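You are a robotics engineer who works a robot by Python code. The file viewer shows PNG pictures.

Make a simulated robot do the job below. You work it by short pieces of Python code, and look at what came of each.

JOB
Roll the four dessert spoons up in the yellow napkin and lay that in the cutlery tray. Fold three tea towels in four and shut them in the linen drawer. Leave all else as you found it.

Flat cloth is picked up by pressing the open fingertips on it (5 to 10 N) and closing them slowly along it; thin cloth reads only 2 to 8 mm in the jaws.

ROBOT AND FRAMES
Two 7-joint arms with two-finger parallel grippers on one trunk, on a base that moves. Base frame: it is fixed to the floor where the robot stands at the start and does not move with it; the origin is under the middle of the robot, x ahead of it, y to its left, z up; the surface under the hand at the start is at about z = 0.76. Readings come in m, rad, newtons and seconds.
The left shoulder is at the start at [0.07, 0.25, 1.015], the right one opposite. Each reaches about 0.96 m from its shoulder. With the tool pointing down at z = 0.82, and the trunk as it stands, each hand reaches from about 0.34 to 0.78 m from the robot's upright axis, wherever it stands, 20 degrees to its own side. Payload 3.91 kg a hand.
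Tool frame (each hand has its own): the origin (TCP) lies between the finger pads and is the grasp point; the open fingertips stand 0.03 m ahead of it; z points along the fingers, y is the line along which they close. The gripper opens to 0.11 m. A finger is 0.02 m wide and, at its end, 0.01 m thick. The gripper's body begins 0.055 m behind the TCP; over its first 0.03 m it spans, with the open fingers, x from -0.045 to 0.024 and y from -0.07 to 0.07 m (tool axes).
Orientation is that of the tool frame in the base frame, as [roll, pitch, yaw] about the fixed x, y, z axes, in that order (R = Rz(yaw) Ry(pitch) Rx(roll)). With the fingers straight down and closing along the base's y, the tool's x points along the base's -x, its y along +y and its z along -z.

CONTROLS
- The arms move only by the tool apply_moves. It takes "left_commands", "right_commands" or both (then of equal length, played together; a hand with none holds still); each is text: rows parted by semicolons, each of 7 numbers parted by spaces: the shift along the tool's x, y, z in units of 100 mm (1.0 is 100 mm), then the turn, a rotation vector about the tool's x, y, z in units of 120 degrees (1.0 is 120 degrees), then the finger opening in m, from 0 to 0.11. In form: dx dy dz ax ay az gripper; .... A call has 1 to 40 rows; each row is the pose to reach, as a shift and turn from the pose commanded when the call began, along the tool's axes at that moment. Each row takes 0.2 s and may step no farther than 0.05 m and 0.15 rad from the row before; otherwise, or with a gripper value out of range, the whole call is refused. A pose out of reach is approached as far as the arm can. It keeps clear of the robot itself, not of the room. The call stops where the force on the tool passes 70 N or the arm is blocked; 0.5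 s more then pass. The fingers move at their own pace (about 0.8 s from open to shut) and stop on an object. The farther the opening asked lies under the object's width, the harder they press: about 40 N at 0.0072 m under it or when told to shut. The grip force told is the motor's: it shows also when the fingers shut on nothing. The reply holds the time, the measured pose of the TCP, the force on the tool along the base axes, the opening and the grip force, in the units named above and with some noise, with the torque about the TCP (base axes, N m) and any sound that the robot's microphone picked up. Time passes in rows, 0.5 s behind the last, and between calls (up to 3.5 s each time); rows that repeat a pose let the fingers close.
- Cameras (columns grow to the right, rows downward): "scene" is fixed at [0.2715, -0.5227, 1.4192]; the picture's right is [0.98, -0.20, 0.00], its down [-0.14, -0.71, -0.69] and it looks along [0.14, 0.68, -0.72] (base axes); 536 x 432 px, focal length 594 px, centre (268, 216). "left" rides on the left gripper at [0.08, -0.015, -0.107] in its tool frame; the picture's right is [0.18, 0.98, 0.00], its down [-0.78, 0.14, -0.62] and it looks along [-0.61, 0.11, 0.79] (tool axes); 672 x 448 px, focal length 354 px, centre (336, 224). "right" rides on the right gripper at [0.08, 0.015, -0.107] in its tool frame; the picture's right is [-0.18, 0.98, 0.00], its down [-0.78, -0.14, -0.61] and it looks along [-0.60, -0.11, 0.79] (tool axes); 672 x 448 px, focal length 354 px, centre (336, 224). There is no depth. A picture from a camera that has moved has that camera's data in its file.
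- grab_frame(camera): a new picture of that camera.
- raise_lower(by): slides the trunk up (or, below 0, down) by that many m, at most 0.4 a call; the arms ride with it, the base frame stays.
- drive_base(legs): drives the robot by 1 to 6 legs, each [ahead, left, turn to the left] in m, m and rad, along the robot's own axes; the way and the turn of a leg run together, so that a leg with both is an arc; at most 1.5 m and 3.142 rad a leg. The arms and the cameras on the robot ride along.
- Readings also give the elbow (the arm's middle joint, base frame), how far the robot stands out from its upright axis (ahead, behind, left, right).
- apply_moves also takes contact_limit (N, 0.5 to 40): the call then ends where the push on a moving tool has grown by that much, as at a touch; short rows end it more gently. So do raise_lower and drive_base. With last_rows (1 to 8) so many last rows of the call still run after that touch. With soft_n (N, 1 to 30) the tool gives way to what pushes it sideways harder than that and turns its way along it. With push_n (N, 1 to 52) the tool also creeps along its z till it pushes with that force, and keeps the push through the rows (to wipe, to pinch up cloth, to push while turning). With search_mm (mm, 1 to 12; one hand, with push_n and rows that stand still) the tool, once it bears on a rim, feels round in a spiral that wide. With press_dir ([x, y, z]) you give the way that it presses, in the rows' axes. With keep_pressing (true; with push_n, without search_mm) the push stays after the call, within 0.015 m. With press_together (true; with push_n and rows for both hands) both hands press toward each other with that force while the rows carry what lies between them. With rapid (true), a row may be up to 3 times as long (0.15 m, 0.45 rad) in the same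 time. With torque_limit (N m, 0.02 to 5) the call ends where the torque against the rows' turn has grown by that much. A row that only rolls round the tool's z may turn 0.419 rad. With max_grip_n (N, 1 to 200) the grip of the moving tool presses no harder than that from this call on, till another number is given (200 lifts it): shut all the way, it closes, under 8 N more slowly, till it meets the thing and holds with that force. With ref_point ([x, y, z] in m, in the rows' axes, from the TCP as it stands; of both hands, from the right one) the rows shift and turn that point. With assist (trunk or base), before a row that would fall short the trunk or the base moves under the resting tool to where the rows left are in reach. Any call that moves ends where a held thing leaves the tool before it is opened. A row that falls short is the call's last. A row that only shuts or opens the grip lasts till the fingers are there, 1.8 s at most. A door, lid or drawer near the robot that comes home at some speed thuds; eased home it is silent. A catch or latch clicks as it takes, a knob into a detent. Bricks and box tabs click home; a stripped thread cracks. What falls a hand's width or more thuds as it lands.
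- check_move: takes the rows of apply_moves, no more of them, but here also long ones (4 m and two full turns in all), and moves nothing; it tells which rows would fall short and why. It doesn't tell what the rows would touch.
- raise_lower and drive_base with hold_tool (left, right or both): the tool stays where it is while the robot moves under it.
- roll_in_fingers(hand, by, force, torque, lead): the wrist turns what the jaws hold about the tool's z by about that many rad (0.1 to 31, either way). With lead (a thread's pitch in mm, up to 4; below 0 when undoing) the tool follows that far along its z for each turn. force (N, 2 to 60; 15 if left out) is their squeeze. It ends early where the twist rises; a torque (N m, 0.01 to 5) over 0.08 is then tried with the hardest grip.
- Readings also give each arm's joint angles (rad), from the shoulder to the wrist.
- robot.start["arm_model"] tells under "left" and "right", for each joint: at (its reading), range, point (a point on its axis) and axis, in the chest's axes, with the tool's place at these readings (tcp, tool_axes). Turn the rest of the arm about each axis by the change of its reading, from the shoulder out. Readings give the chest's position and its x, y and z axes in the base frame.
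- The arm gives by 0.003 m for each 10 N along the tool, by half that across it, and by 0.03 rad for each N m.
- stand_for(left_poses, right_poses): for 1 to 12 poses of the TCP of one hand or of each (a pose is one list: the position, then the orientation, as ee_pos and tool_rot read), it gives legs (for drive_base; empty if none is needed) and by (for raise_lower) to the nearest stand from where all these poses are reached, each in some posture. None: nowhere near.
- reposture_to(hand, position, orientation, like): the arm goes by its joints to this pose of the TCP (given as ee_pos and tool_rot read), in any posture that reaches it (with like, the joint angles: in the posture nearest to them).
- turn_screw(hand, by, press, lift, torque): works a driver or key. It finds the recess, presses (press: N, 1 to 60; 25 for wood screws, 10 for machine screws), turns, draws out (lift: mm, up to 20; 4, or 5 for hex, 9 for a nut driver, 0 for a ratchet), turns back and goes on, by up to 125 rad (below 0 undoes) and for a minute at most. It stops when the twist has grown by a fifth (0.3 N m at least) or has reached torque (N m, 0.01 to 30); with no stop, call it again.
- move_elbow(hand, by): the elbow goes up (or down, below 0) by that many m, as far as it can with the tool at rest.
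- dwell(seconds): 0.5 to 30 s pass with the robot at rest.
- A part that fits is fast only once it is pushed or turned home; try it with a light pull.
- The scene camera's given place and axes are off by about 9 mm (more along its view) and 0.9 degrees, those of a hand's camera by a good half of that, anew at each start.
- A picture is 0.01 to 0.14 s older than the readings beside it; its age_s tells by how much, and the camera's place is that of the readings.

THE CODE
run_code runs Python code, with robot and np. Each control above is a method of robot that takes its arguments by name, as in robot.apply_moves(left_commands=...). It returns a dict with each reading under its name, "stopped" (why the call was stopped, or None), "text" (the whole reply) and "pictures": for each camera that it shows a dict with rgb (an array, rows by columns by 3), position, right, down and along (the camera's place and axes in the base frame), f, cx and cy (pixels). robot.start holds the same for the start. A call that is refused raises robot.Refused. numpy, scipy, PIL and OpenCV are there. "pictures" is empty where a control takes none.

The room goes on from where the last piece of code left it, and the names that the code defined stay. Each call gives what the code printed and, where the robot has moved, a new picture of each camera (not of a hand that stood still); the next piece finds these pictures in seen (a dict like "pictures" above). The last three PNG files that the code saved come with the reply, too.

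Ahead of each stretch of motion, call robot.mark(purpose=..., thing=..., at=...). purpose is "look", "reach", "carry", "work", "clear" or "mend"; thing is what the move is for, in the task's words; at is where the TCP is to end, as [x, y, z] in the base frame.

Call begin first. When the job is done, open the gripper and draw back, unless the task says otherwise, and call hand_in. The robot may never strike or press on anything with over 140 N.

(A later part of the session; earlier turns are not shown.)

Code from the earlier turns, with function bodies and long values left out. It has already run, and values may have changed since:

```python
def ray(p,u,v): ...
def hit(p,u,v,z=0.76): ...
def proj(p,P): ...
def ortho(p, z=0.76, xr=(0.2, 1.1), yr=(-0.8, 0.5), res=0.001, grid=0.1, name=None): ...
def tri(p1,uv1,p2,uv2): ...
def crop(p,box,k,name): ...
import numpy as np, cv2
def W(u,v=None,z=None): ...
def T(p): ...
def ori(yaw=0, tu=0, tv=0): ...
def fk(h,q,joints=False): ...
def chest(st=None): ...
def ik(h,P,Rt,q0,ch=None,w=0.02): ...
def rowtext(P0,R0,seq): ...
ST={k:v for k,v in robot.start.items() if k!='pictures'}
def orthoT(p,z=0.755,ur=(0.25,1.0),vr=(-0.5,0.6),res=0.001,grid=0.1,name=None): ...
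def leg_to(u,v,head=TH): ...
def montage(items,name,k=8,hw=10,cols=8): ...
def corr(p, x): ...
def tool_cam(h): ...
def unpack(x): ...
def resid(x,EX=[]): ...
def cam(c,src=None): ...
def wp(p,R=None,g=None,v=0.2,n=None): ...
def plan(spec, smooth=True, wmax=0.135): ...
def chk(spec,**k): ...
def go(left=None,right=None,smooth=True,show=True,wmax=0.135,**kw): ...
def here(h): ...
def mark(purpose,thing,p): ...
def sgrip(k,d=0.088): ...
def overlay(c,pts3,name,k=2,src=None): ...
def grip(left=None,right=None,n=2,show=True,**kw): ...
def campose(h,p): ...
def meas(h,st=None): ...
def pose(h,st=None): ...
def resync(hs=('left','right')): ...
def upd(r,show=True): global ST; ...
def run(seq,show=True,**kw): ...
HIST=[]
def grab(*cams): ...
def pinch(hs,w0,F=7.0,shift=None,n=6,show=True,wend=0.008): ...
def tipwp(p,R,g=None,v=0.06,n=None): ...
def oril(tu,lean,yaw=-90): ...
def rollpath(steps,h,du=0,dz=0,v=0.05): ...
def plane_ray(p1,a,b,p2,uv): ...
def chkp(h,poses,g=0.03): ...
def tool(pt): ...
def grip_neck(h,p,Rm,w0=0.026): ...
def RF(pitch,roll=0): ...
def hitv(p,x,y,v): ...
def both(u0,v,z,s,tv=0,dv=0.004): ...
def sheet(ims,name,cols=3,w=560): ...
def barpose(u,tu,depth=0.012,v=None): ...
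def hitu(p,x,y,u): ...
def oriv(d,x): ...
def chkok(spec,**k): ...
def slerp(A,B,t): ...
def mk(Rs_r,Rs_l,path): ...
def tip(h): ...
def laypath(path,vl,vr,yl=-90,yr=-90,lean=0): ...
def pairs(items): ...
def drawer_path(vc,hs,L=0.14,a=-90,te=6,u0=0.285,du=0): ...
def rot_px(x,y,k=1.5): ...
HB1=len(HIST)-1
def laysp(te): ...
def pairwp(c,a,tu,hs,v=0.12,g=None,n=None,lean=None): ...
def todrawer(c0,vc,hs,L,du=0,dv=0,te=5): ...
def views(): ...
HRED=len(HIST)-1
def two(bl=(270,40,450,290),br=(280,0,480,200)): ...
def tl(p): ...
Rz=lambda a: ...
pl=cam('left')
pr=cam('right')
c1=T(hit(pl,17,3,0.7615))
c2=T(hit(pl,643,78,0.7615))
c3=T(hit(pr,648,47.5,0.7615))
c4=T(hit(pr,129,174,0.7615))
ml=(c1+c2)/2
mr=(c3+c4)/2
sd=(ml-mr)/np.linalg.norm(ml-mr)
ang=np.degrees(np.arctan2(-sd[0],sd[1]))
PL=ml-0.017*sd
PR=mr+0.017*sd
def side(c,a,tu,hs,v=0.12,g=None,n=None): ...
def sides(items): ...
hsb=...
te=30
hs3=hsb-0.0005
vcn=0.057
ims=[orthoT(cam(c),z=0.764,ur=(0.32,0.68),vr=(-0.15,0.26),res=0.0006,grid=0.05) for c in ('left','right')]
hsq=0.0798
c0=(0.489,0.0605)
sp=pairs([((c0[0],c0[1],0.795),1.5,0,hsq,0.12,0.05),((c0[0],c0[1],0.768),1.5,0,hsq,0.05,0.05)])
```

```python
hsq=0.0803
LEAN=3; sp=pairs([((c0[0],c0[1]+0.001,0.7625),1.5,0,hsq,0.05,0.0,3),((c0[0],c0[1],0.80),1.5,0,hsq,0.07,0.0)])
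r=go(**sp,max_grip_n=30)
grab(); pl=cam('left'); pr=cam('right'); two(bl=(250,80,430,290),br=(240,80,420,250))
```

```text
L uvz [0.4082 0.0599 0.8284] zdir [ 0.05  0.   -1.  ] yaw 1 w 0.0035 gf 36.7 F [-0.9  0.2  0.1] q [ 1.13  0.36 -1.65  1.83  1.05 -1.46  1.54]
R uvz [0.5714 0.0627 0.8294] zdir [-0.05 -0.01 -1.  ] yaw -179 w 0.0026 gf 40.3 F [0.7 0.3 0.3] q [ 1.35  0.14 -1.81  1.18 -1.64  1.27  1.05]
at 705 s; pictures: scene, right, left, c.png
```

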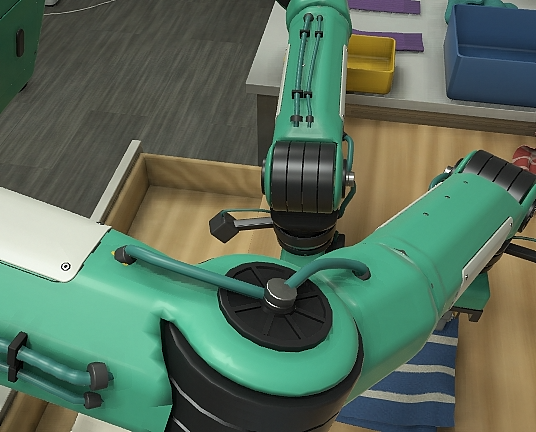

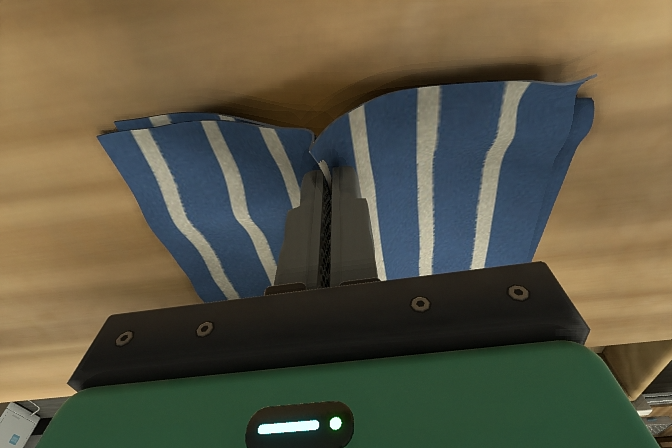

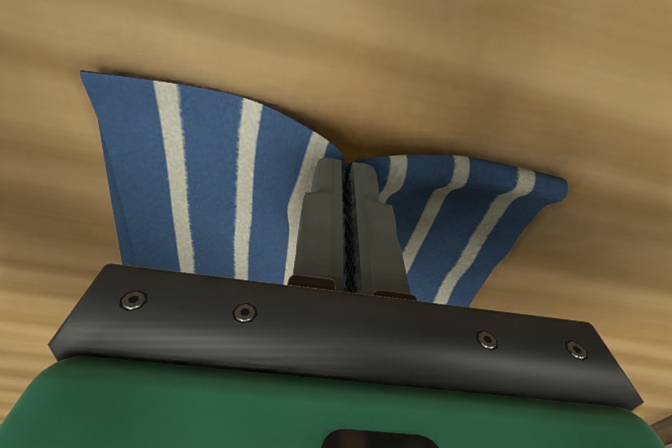

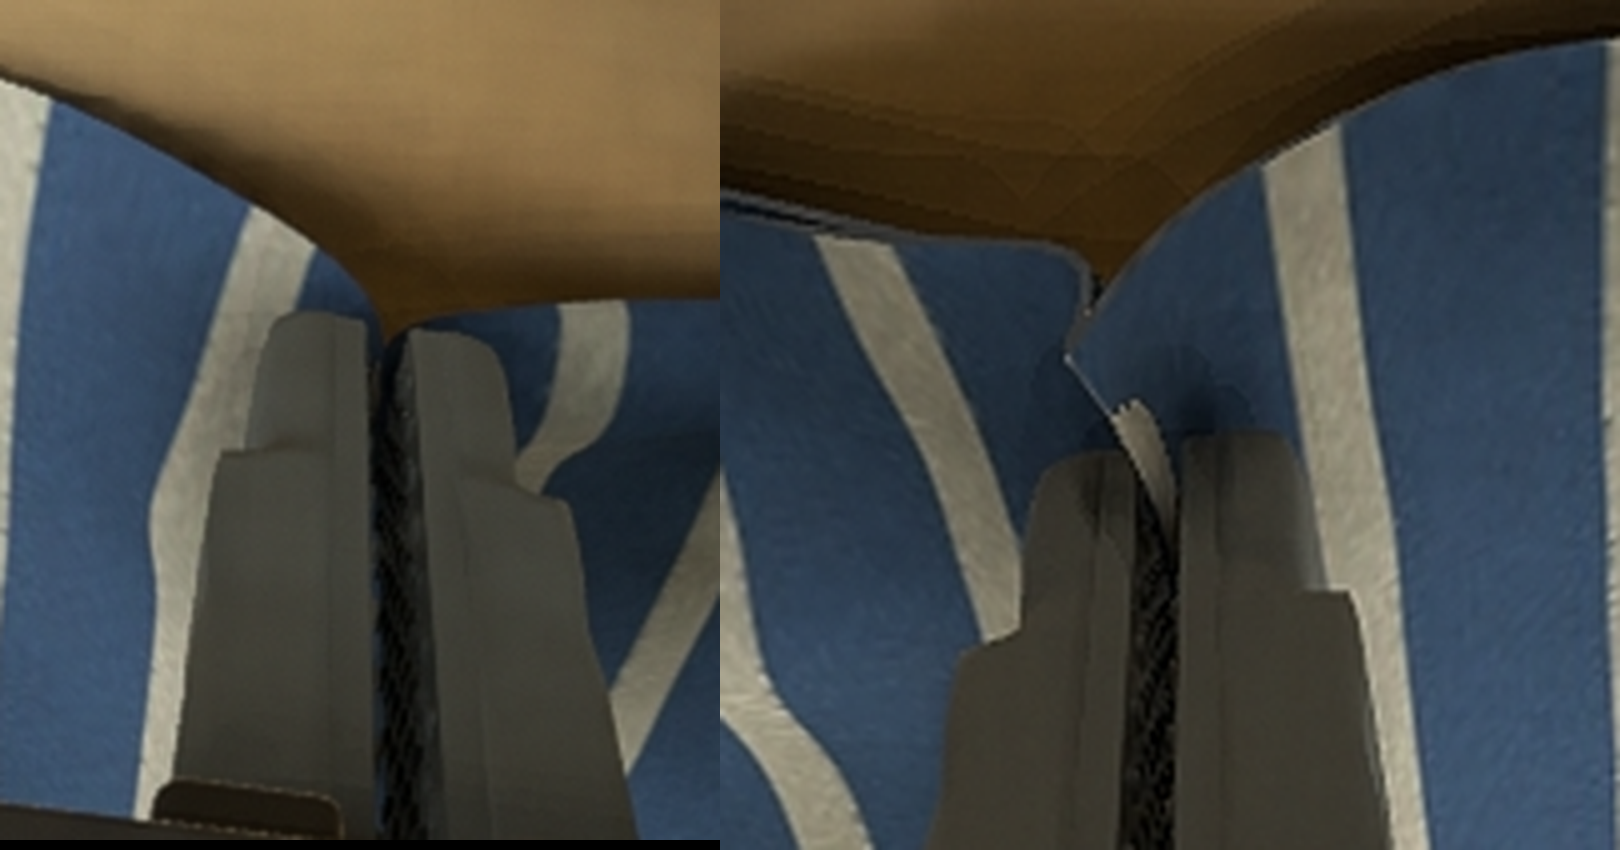

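```python
vc=0.056; Lh=0.123; zf=0.641
LEAN=6; s1=pairs([((c0[0],c0[1],0.905),0,0,hsq,0.13)])
LEAN=9; s2=pairs([((0.45,0.06,0.925),-30,0,hsq,0.18),((0.365,0.058,0.925),-60,0,hsq,0.18),((0.268,vc,0.90),-90,0,hsq,0.16),((0.275,vc,zf+Lh+0.022),-90,1,hsq,0.13)])
sp=dict(left=s1['left']+s2['left'],right=s1['right']+s2['right'])
mark('carry','blue tea towel',[0.16,vc+hsq,0.685])
if chkok(sp): r=go(**sp)
```

```text
23 rows: every row is in reach
L uvz [0.2738 0.1398 0.8145] zdir [ 0.02 -0.16 -0.99] yaw -90 w 0.0035 gf 36.7 F [-0.4 -0.5 -0.3] q [ 1.15  0.65 -1.91  2.24  0.88 -1.2   0.17]
R uvz [ 0.2741 -0.0307  0.8153] zdir [ 0.01  0.16 -0.99] yaw 90 w 0.0025 gf 39.6 F [0.1 0.5 1. ] q [ 0.43  0.58 -1.12  2.23 -2.46  1.68  2.86]
at 710 s; pictures: scene, right, left
```

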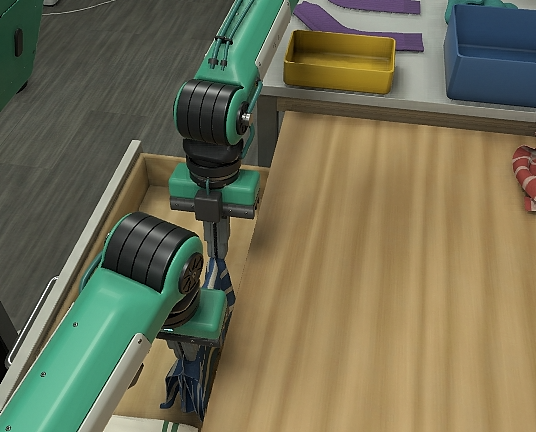

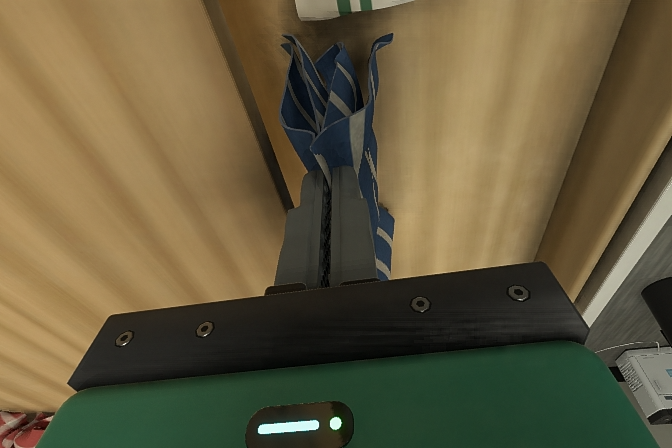

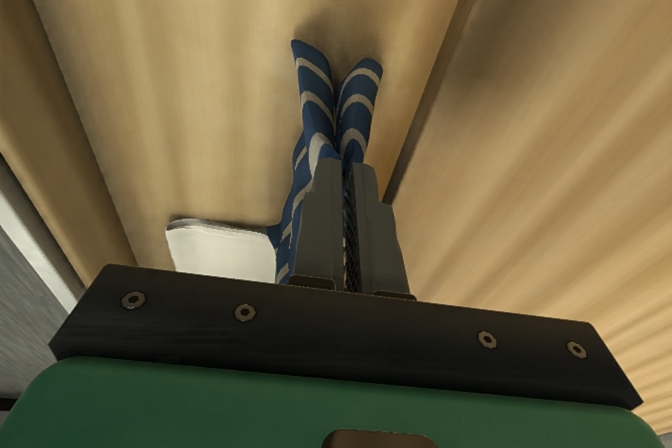

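```python
LEAN=9; vc=0.058; hs2=hsq-0.0005
sp=pairs([((0.292,vc,zf+0.128),-90,1,hs2,0.1),((0.243,vc,zf+0.109),-90,3,hs2,0.12),((0.178,vc,zf+0.046),-90,4,hs2,0.12),((0.155,vc,zf+0.017),-90,4,hs2,0.07)])
if chkok(sp): r=go(**sp)
```

```text
12 rows: every row is in reach
L uvz [0.1515 0.1404 0.6875] zdir [ 0.07 -0.16 -0.99] yaw -90 w 0.0035 gf 37.0 F [0.1 0.2 0.9] q [ 0.8   0.59 -2.08  2.15  0.34 -1.18  0.38]
R uvz [ 0.1548 -0.0285  0.6878] zdir [ 0.06  0.16 -0.99] yaw 90 w 0.0025 gf 40.4 F [-0.2 -0.5  0.3] q [ 0.23  0.64 -1.44  2.13 -2.87  1.36  3.02]
at 714 s; pictures: scene, right, left
```

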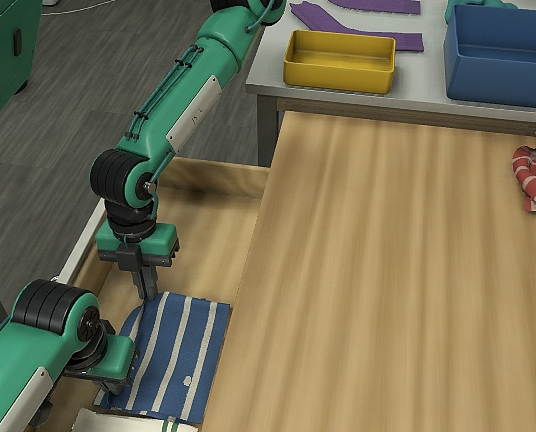

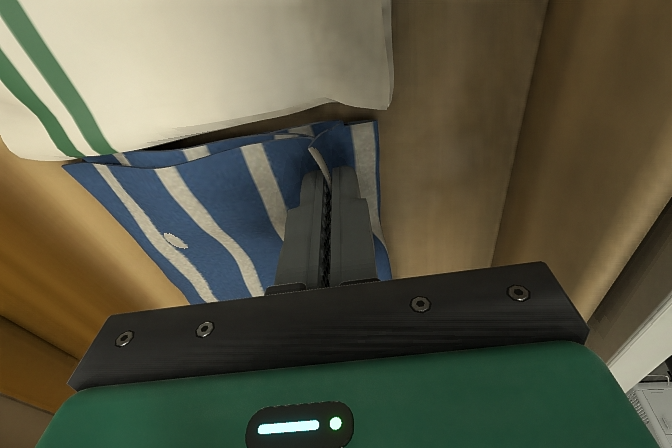

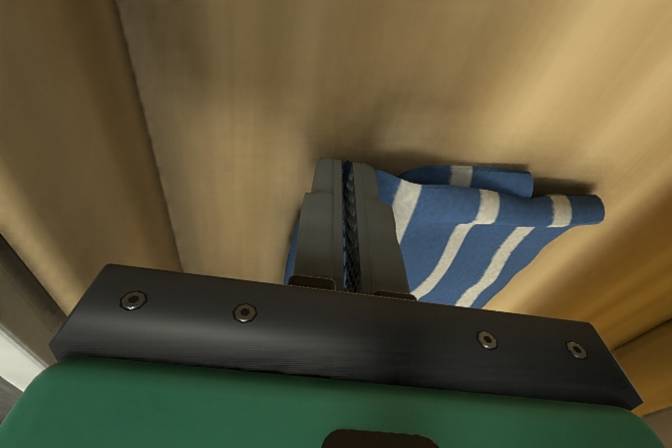

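```python
grab(); pl=cam('left'); pr=cam('right'); ps=cam('scene')
ims=[orthoT(p,z=0.648,ur=(0.07,0.34),vr=(-0.12,0.2),res=0.0005,grid=0.05) for p in (pl,pr,ps)]
sheet(ims,'/tmp/s.png',cols=3,w=640)
print(T(hit(pl,532,180,0.646)),T(hit(pl,603,208,0.655)))
```

```text
[0.2493 0.142  0.646 ] [0.2886 0.137  0.655 ]
at 714 s; pictures: s.png
```

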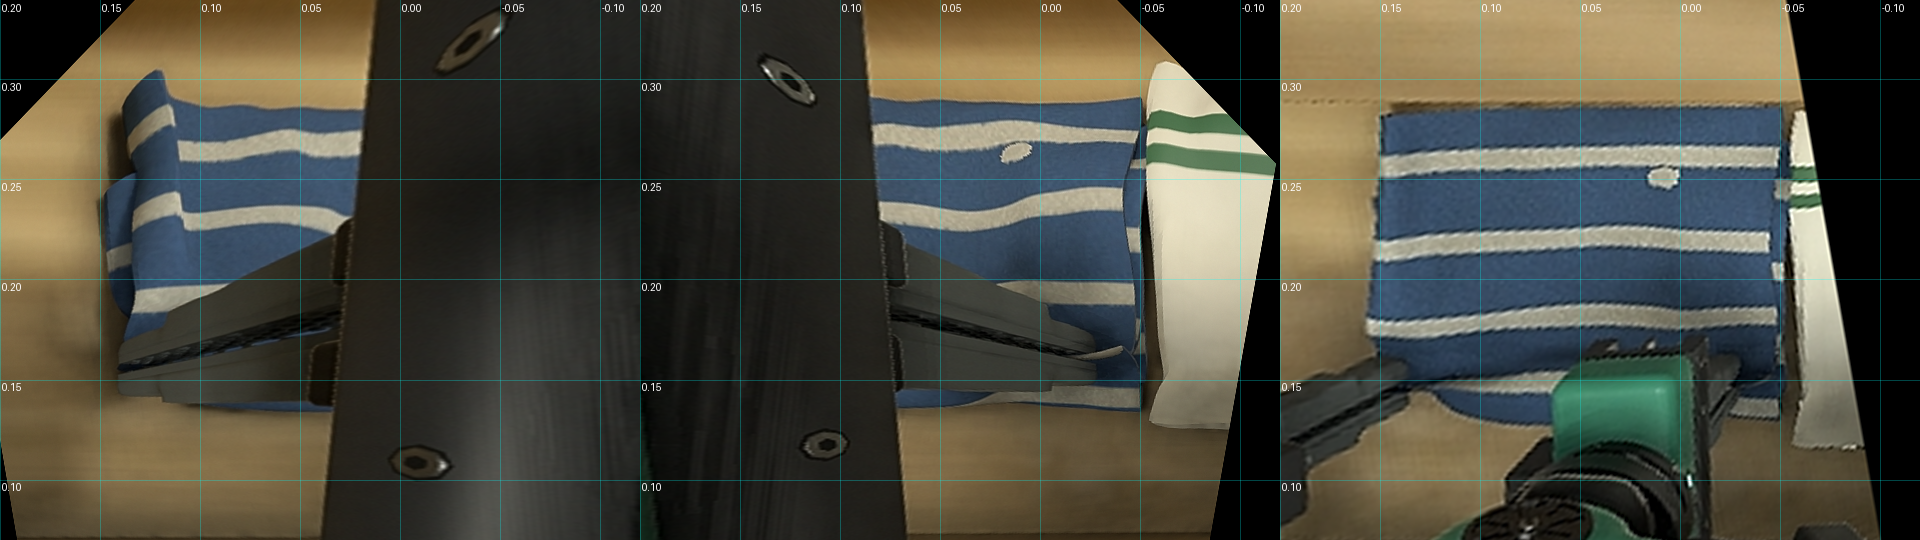

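```python
def relay(tm,yo=0):
    it=[((0.20,vc,zf+0.085),-90,tm*0.4,hs2,0.13),((0.28,vc,zf+0.148),-90,tm,hs2,0.13),((0.29,vc,zf+0.124),-90,tm,hs2,0.08),((0.212,vc,zf+0.102),-90,tm*0.7,hs2,0.1),((0.168,vc,zf+0.048),-90,5,hs2,0.1),((0.15,vc,zf+0.018),-90,3,hs2,0.07)]
    sp=pairs(it)
    if yo:
        for w,(c,a,tu,h,s) in zip(sp['right'],it):
            w.update(tipwp([c[0],c[1]-h,c[2]],ori(-270+yo,tu,LEAN),None,s))
    return sp
for tm,yo in ((18,0),(18,8),(12,0),(12,8)):
    print(tm,yo,end=' '); 
    if chkok(relay(tm,yo)): break
else: tm=None
if tm:
    mark('mend','blue tea towel',[0.15,vc+hsq,0.688]); r=go(**relay(tm,yo))
    grab(); pl=cam('left'); pr=cam('right'); ps=cam('scene')
    sheet([orthoT(p,z=0.648,ur=(0.07,0.34),vr=(-0.12,0.2),res=0.0005,grid=0.05) for p in (pl,pr,ps)],'/tmp/s.png',cols=3,w=640)
```

```text
18 0 21 rows: right hand would fall short: row 13, 14, 15, 16 (row 13: joint 5, 7 at its end (1 is at the shoulder); short by 0.012 m and 0.0 rad; another posture of the arm reaches the last pose; with assist the robot looks for a place from which the rows are in reach)
18 8 21 rows: every row is in reach
L uvz [0.1501 0.1426 0.6886] zdir [ 0.05 -0.16 -0.99] yaw -90 w 0.0035 gf 36.8 F [-0.5 -0.2  1.5] q [ 0.8   0.6  -2.08  2.15  0.35 -1.18  0.37]
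R uvz [ 0.1475 -0.0277  0.6894] zdir [ 0.05  0.16 -0.99] yaw 99 w 0.0025 gf 40.3 F [0.2 0.8 1. ] q [ 0.29  0.64 -1.52  2.13 -2.86  1.35  2.94]
at 719 s; pictures: scene, right, s.png
```

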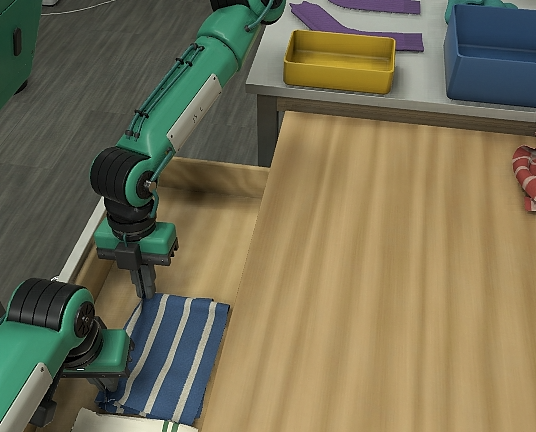

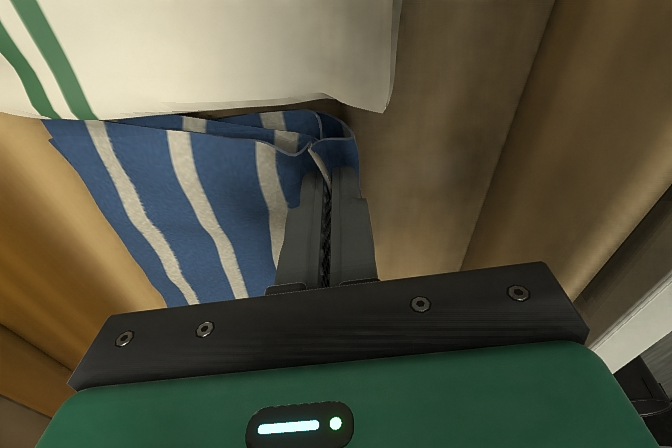

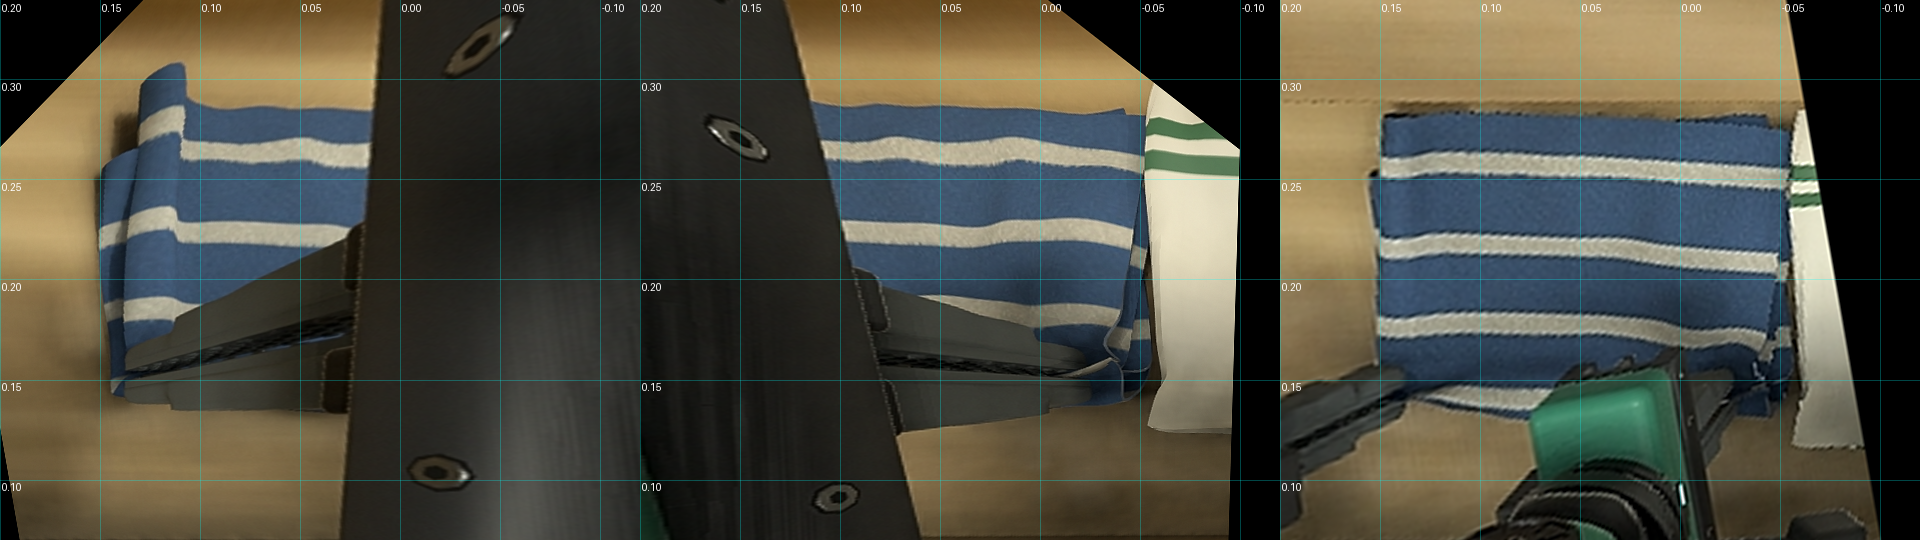

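```python
mark('clear','blue tea towel',[0.22,vc+0.09,0.86])
it=[((0.15,vc,0.660),-90,2,hs2,0.05,0.012,2),((0.147,vc,0.668),-90,0,hs2,0.05,0.024,2),((0.128,vc,0.678),-90,-3,hs2,0.06,0.026,2),((0.137,vc,0.72),-90,-3,hs2,0.12,0.03),((0.235,vc,0.82),-90,0,0.11,0.2,0.044)]
sp=pairs(it)
for w,x,yo in zip(sp['right'],it,(8,8,8,10,25)):
    c,a,tu,h,s,g=x[:6]; w.update(tipwp([c[0],c[1]-h,c[2]],ori(-270+yo,tu,LEAN),g,s,x[6] if len(x)>6 else None))
if chkok(sp): r=go(**sp,max_grip_n=200)
grab(); pl=cam('left'); pr=cam('right'); ps=cam('scene')
sheet([orthoT(p,z=0.650,ur=(0.07,0.34),vr=(-0.12,0.2),res=0.0005,grid=0.05) for p in (pl,pr,ps)],'/tmp/s.png',cols=3,w=640)
```

```text
12 rows: every row is in reach
L uvz [0.2337 0.1717 0.8516] zdir [ 0.   -0.15 -0.99] yaw -90 w 0.0443 gf 0.1 F [ 0.8 -0.7  0.4] q [ 1.18  0.76 -1.92  2.42  0.87 -1.25  0.2 ]
R uvz [ 0.2343 -0.0586  0.8481] zdir [-0.    0.16 -0.99] yaw 115 w 0.0441 gf 0.0 F [ 0.5 -0.7 -0.3] q [ 0.56  0.72 -1.27  2.4  -2.37  1.63  2.61]
at 723 s; pictures: scene, right, left, s.png
```

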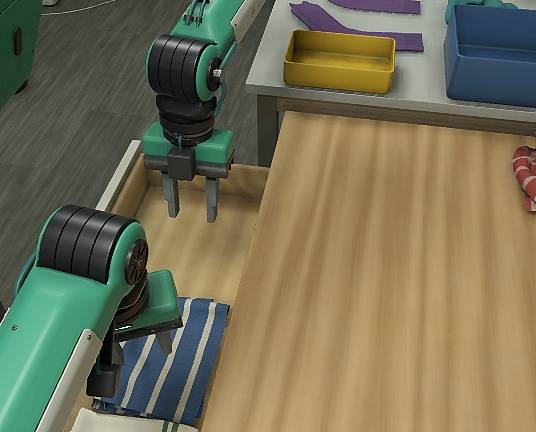

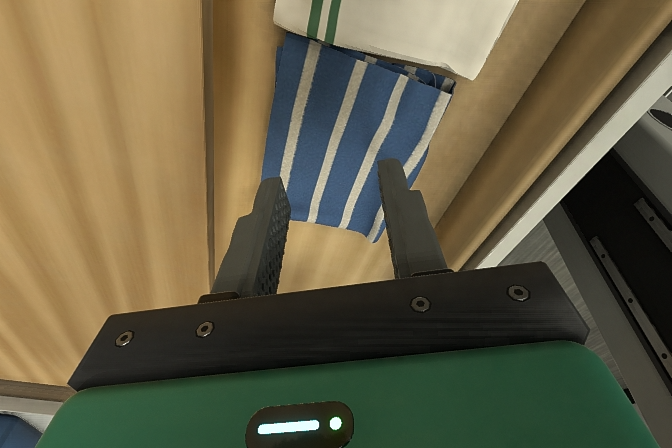

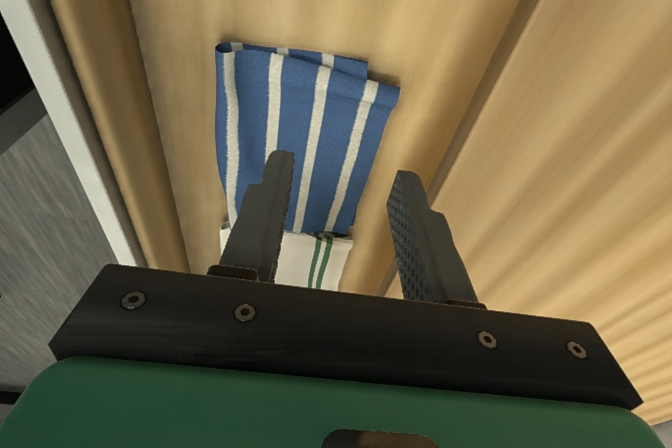

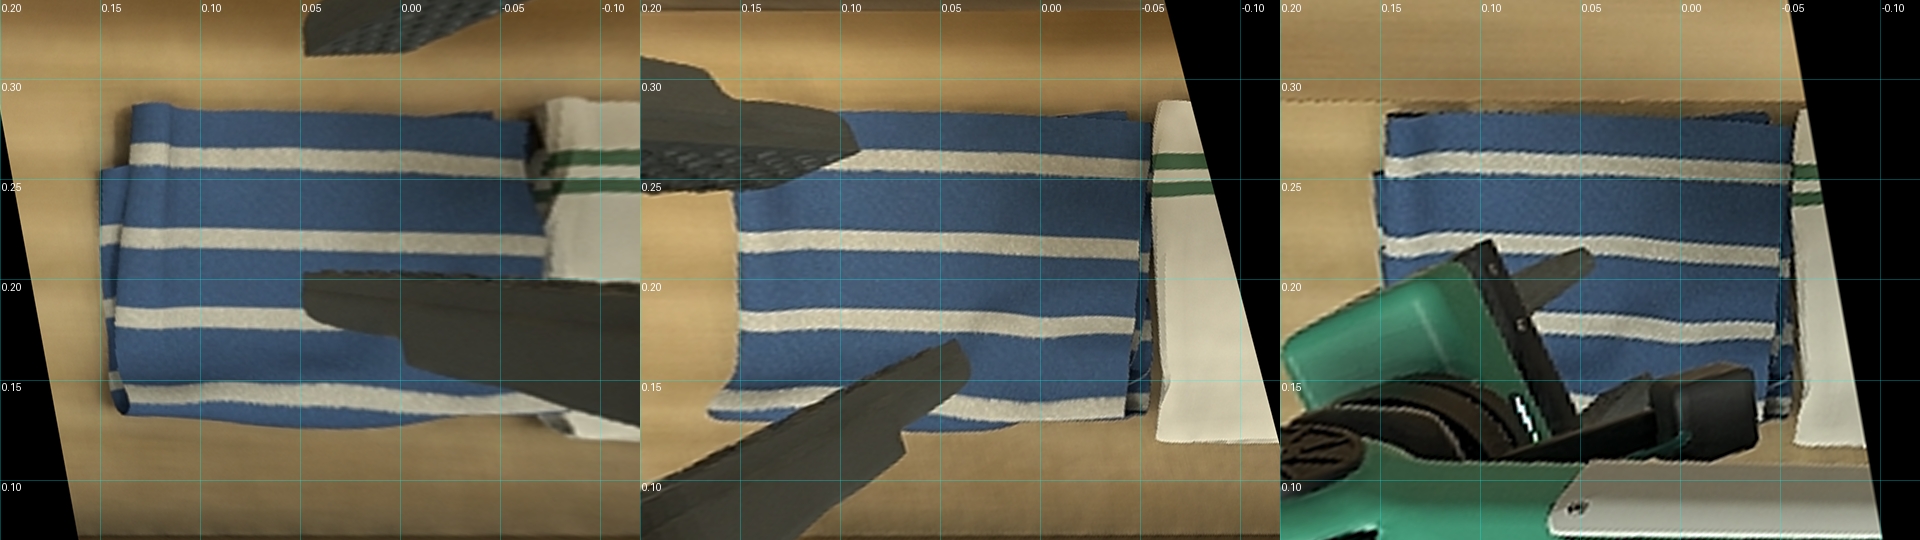

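```python
best=[]
for i,h in enumerate(HIST):
    for c in ('left','right'):
        if c not in h: continue
        p=h[c]; uv,d=proj(p,W([0.79,0.43,0.78])[None]); uv=uv[0]
        if d[0]>0 and 50<uv[0]<622 and 20<uv[1]<250: best.append((round(float(d[0]),2),i,c))
best=sorted(set(best)); print(best)
a=orthoT(cam('right',HIST[HRED]),z=0.765,ur=(0.65,0.97),vr=(0.27,0.62),res=0.0005,grid=0.05)
b=crop(cam('right',HIST[HRED]),(490,30,672,190),4,'/tmp/c.png')
ims=[a,b]
seen_pos=[]
for d,i,c in best:
    p=cam(c,HIST[i]); 
    if any(np.linalg.norm(np.array(p['position'])-q)<0.03 for q in seen_pos): continue
    seen_pos.append(np.array(p['position'])); ims.append(orthoT(p,z=0.765,ur=(0.65,0.97),vr=(0.27,0.62),res=0.0005,grid=0.05)); print(i,c,T(p['position']).round(2))
    if len(ims)>=6: break
sheet(ims,'/tmp/s.png',cols=3,w=640)
```

```text
[(0.47, 86, 'left'), (0.5, 87, 'left'), (0.5, 88, 'left'), (0.5, 89, 'left'), (0.5, 90, 'left'), (0.58, 127, 'right'), (0.58, 128, 'right'), (0.58, 129, 'right'), (0.58, 130, 'right'), (0.58, 131, 'right'), (0.66, 56, 'right'), (0.7, 55, 'right'), (0.79, 119, 'right'), (0.85, 114, 'right')]
86 left [0.43 0.15 1.11]
87 left [0.4  0.32 1.11]
127 right [0.53 0.13 1.41]
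56 right [ 0.43 -0.11  0.94]
at 723 s; pictures: c.png, s.png
```

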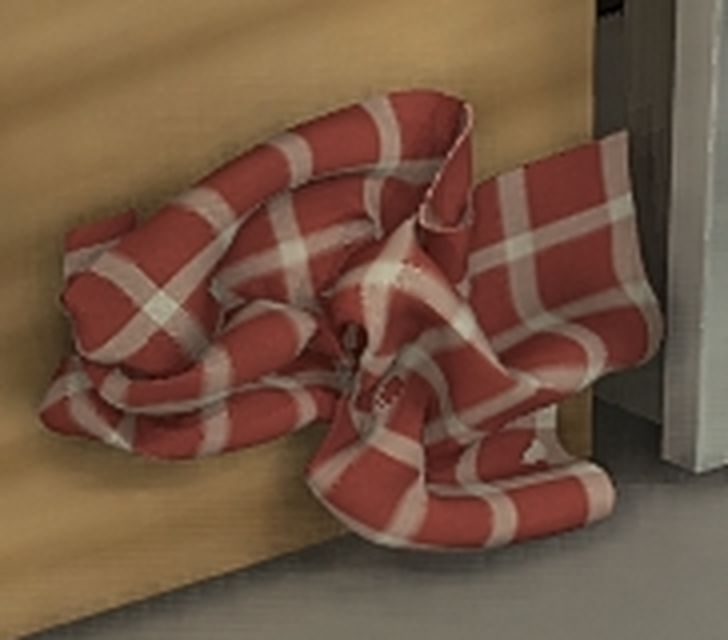

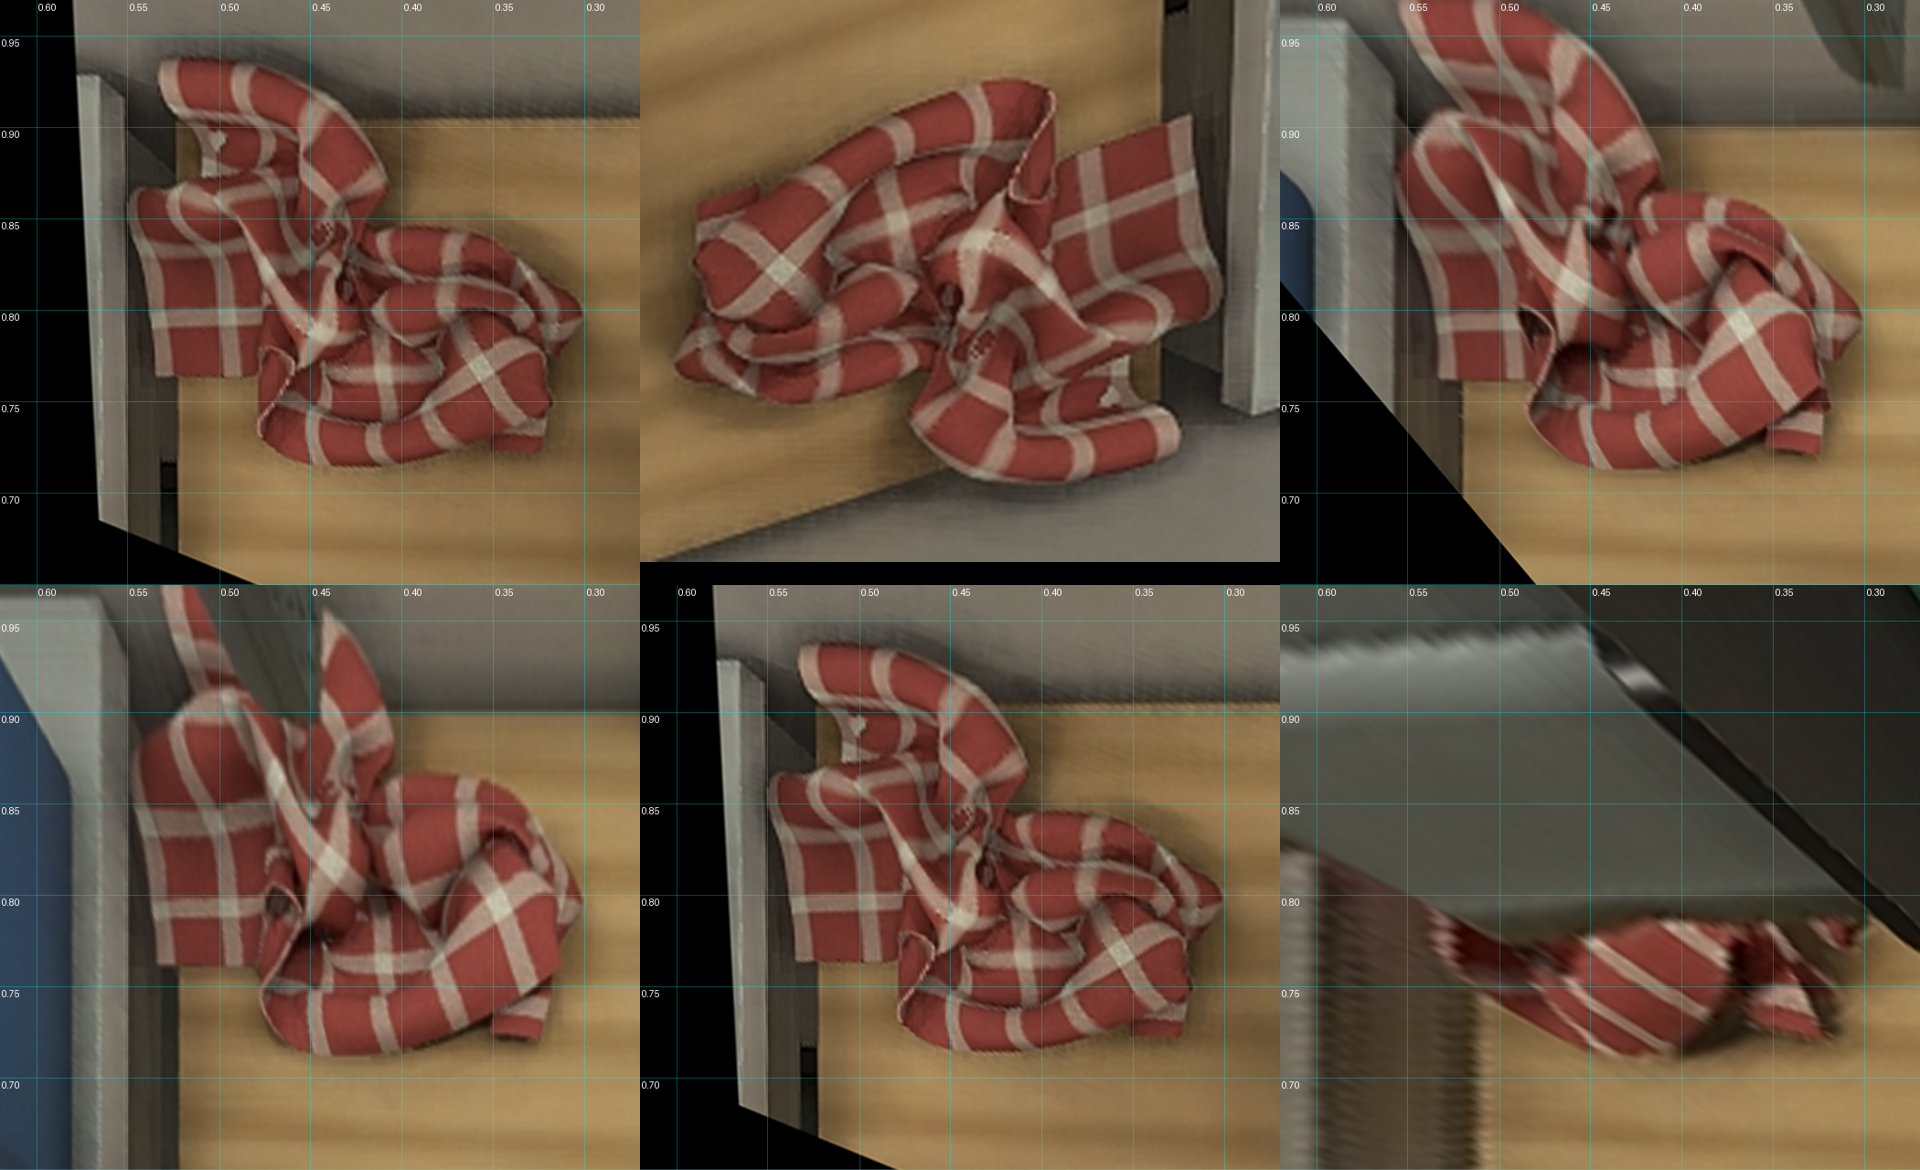

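```python
print(robot.start.get('stands out'), ST['stands out'], ST['robot x, y, heading'])
# pictures that see the base's front-left part or the table's front-left leg
out=[]
for i,h in enumerate(HIST):
    for c in ('left','right'):
        if c not in h: continue
        p=h[c]
        for nm,q in (('leg',[0.33,0.5,0.3]),('bin',[0.75,0.6,0.92])):
            uv,d=proj(p,W(q)[None]); uv=uv[0]
            if d[0]>0 and 30<uv[0]<642 and 20<uv[1]<255: out.append((nm,i,c))
print([o[1:] for o in out if o[0]=='leg']); print([o[1:] for o in out if o[0]=='bin'])
sheet([HIST[i][c]['rgb'] for i,c in ((86,'left'),(87,'left'),(112,'right'),(HB1,'right'))],'/tmp/s.png',cols=2,w=900)
```

```text
[0.6, 0.29, 0.457, 0.706] [0.433, 0.29, 0.591, 0.576] [-0.0394, 0.0685, -0.374]
[(18, 'left'), (19, 'left'), (20, 'left'), (21, 'left'), (31, 'left'), (32, 'left'), (44, 'right'), (45, 'right'), (46, 'right'), (47, 'right'), (72, 'left'), (76, 'left'), (77, 'left'), (78, 'left'), (79, 'left'), (80, 'left'), (81, 'left'), (82, 'left'), (99, 'right'), (100, 'right'), (101, 'right'), (102, 'right'), (103, 'right'), (104, 'right'), (110, 'left'), (110, 'right'), (111, 'left'), (111, 'right'), (114, 'right'), (115, 'right'), (116, 'right'), (117, 'right'), (118, 'right'), (119, 'right'), (120, 'right'), (121, 'left'), (121, 'right'), (122, 'right'), (123, 'right'), (124, 'right'), (133, 'left'), (133, 'right'), (134, 'right'), (137, 'right')]
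[(55, 'right'), (56, 'right'), (87, 'left'), (88, 'left'), (89, 'left'), (90, 'left')]
at 723 s; pictures: s.png
```

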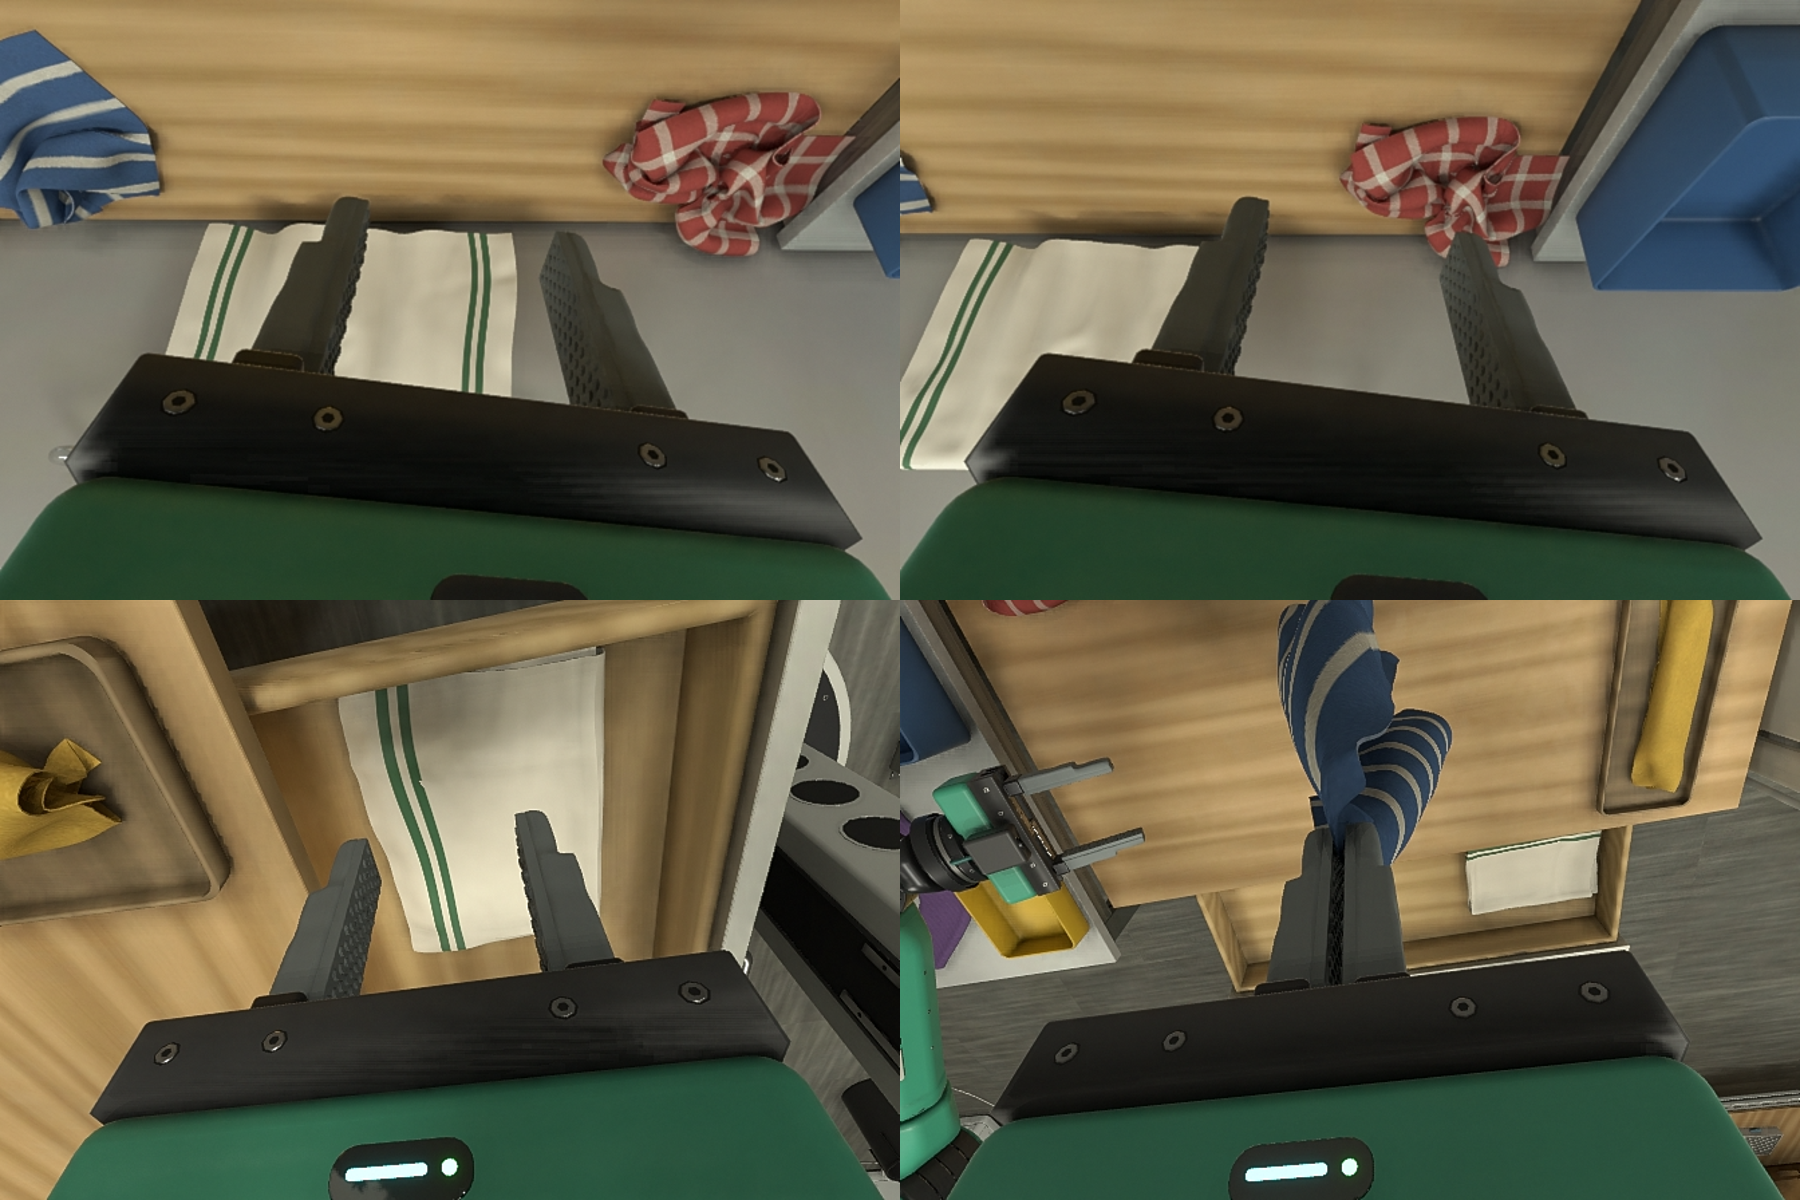

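```python
p86=cam('left',HIST[86]); p87=cam('left',HIST[87]); k=672/900
for nm,a,b in [('bin bottom far',(855*k,207*k),((1577-900)*k,217*k)),('bin top far',(890*k,276*k),((1592-900)*k,288*k)),('side table far corner',(781*k,248*k),((1533-900)*k,260*k)),('corner',(855*k,136*k),((1568-900)*k,156*k)),('corner2',(652*k,98*k),((1361-900)*k,123*k))]:
    p,e=tri(p86,a,p87,b); print(nm,T(p).round(3),round(e,4))
print(T(ST['left_elbow']),T(ST['right_elbow']))
idx=[(i,c) for i in range(58,84,3) for c in ('left','right')]
sheet([HIST[i][c]['rgb'] for i,c in idx],'/tmp/s.png',cols=5,w=390); print(idx)
```

```text
bin bottom far [0.81  0.552 0.808] 0.0056
bin top far [0.803 0.546 0.894] 0.001
side table far corner [0.904 0.539 0.799] 0.0008
corner [0.763 0.533 0.764] 0.0
corner2 [0.721 0.323 0.764] 0.0002
[0.2857 0.5626 1.1134] [ 0.1791 -0.4512  0.9725]
[(58, 'left'), (58, 'right'), (61, 'left'), (61, 'right'), (64, 'left'), (64, 'right'), (67, 'left'), (67, 'right'), (70, 'left'), (70, 'right'), (73, 'left'), (73, 'right'), (76, 'left'), (76, 'right'), (79, 'left'), (79, 'right'), (82, 'left'), (82, 'right')]
at 723 s; pictures: s.png
```

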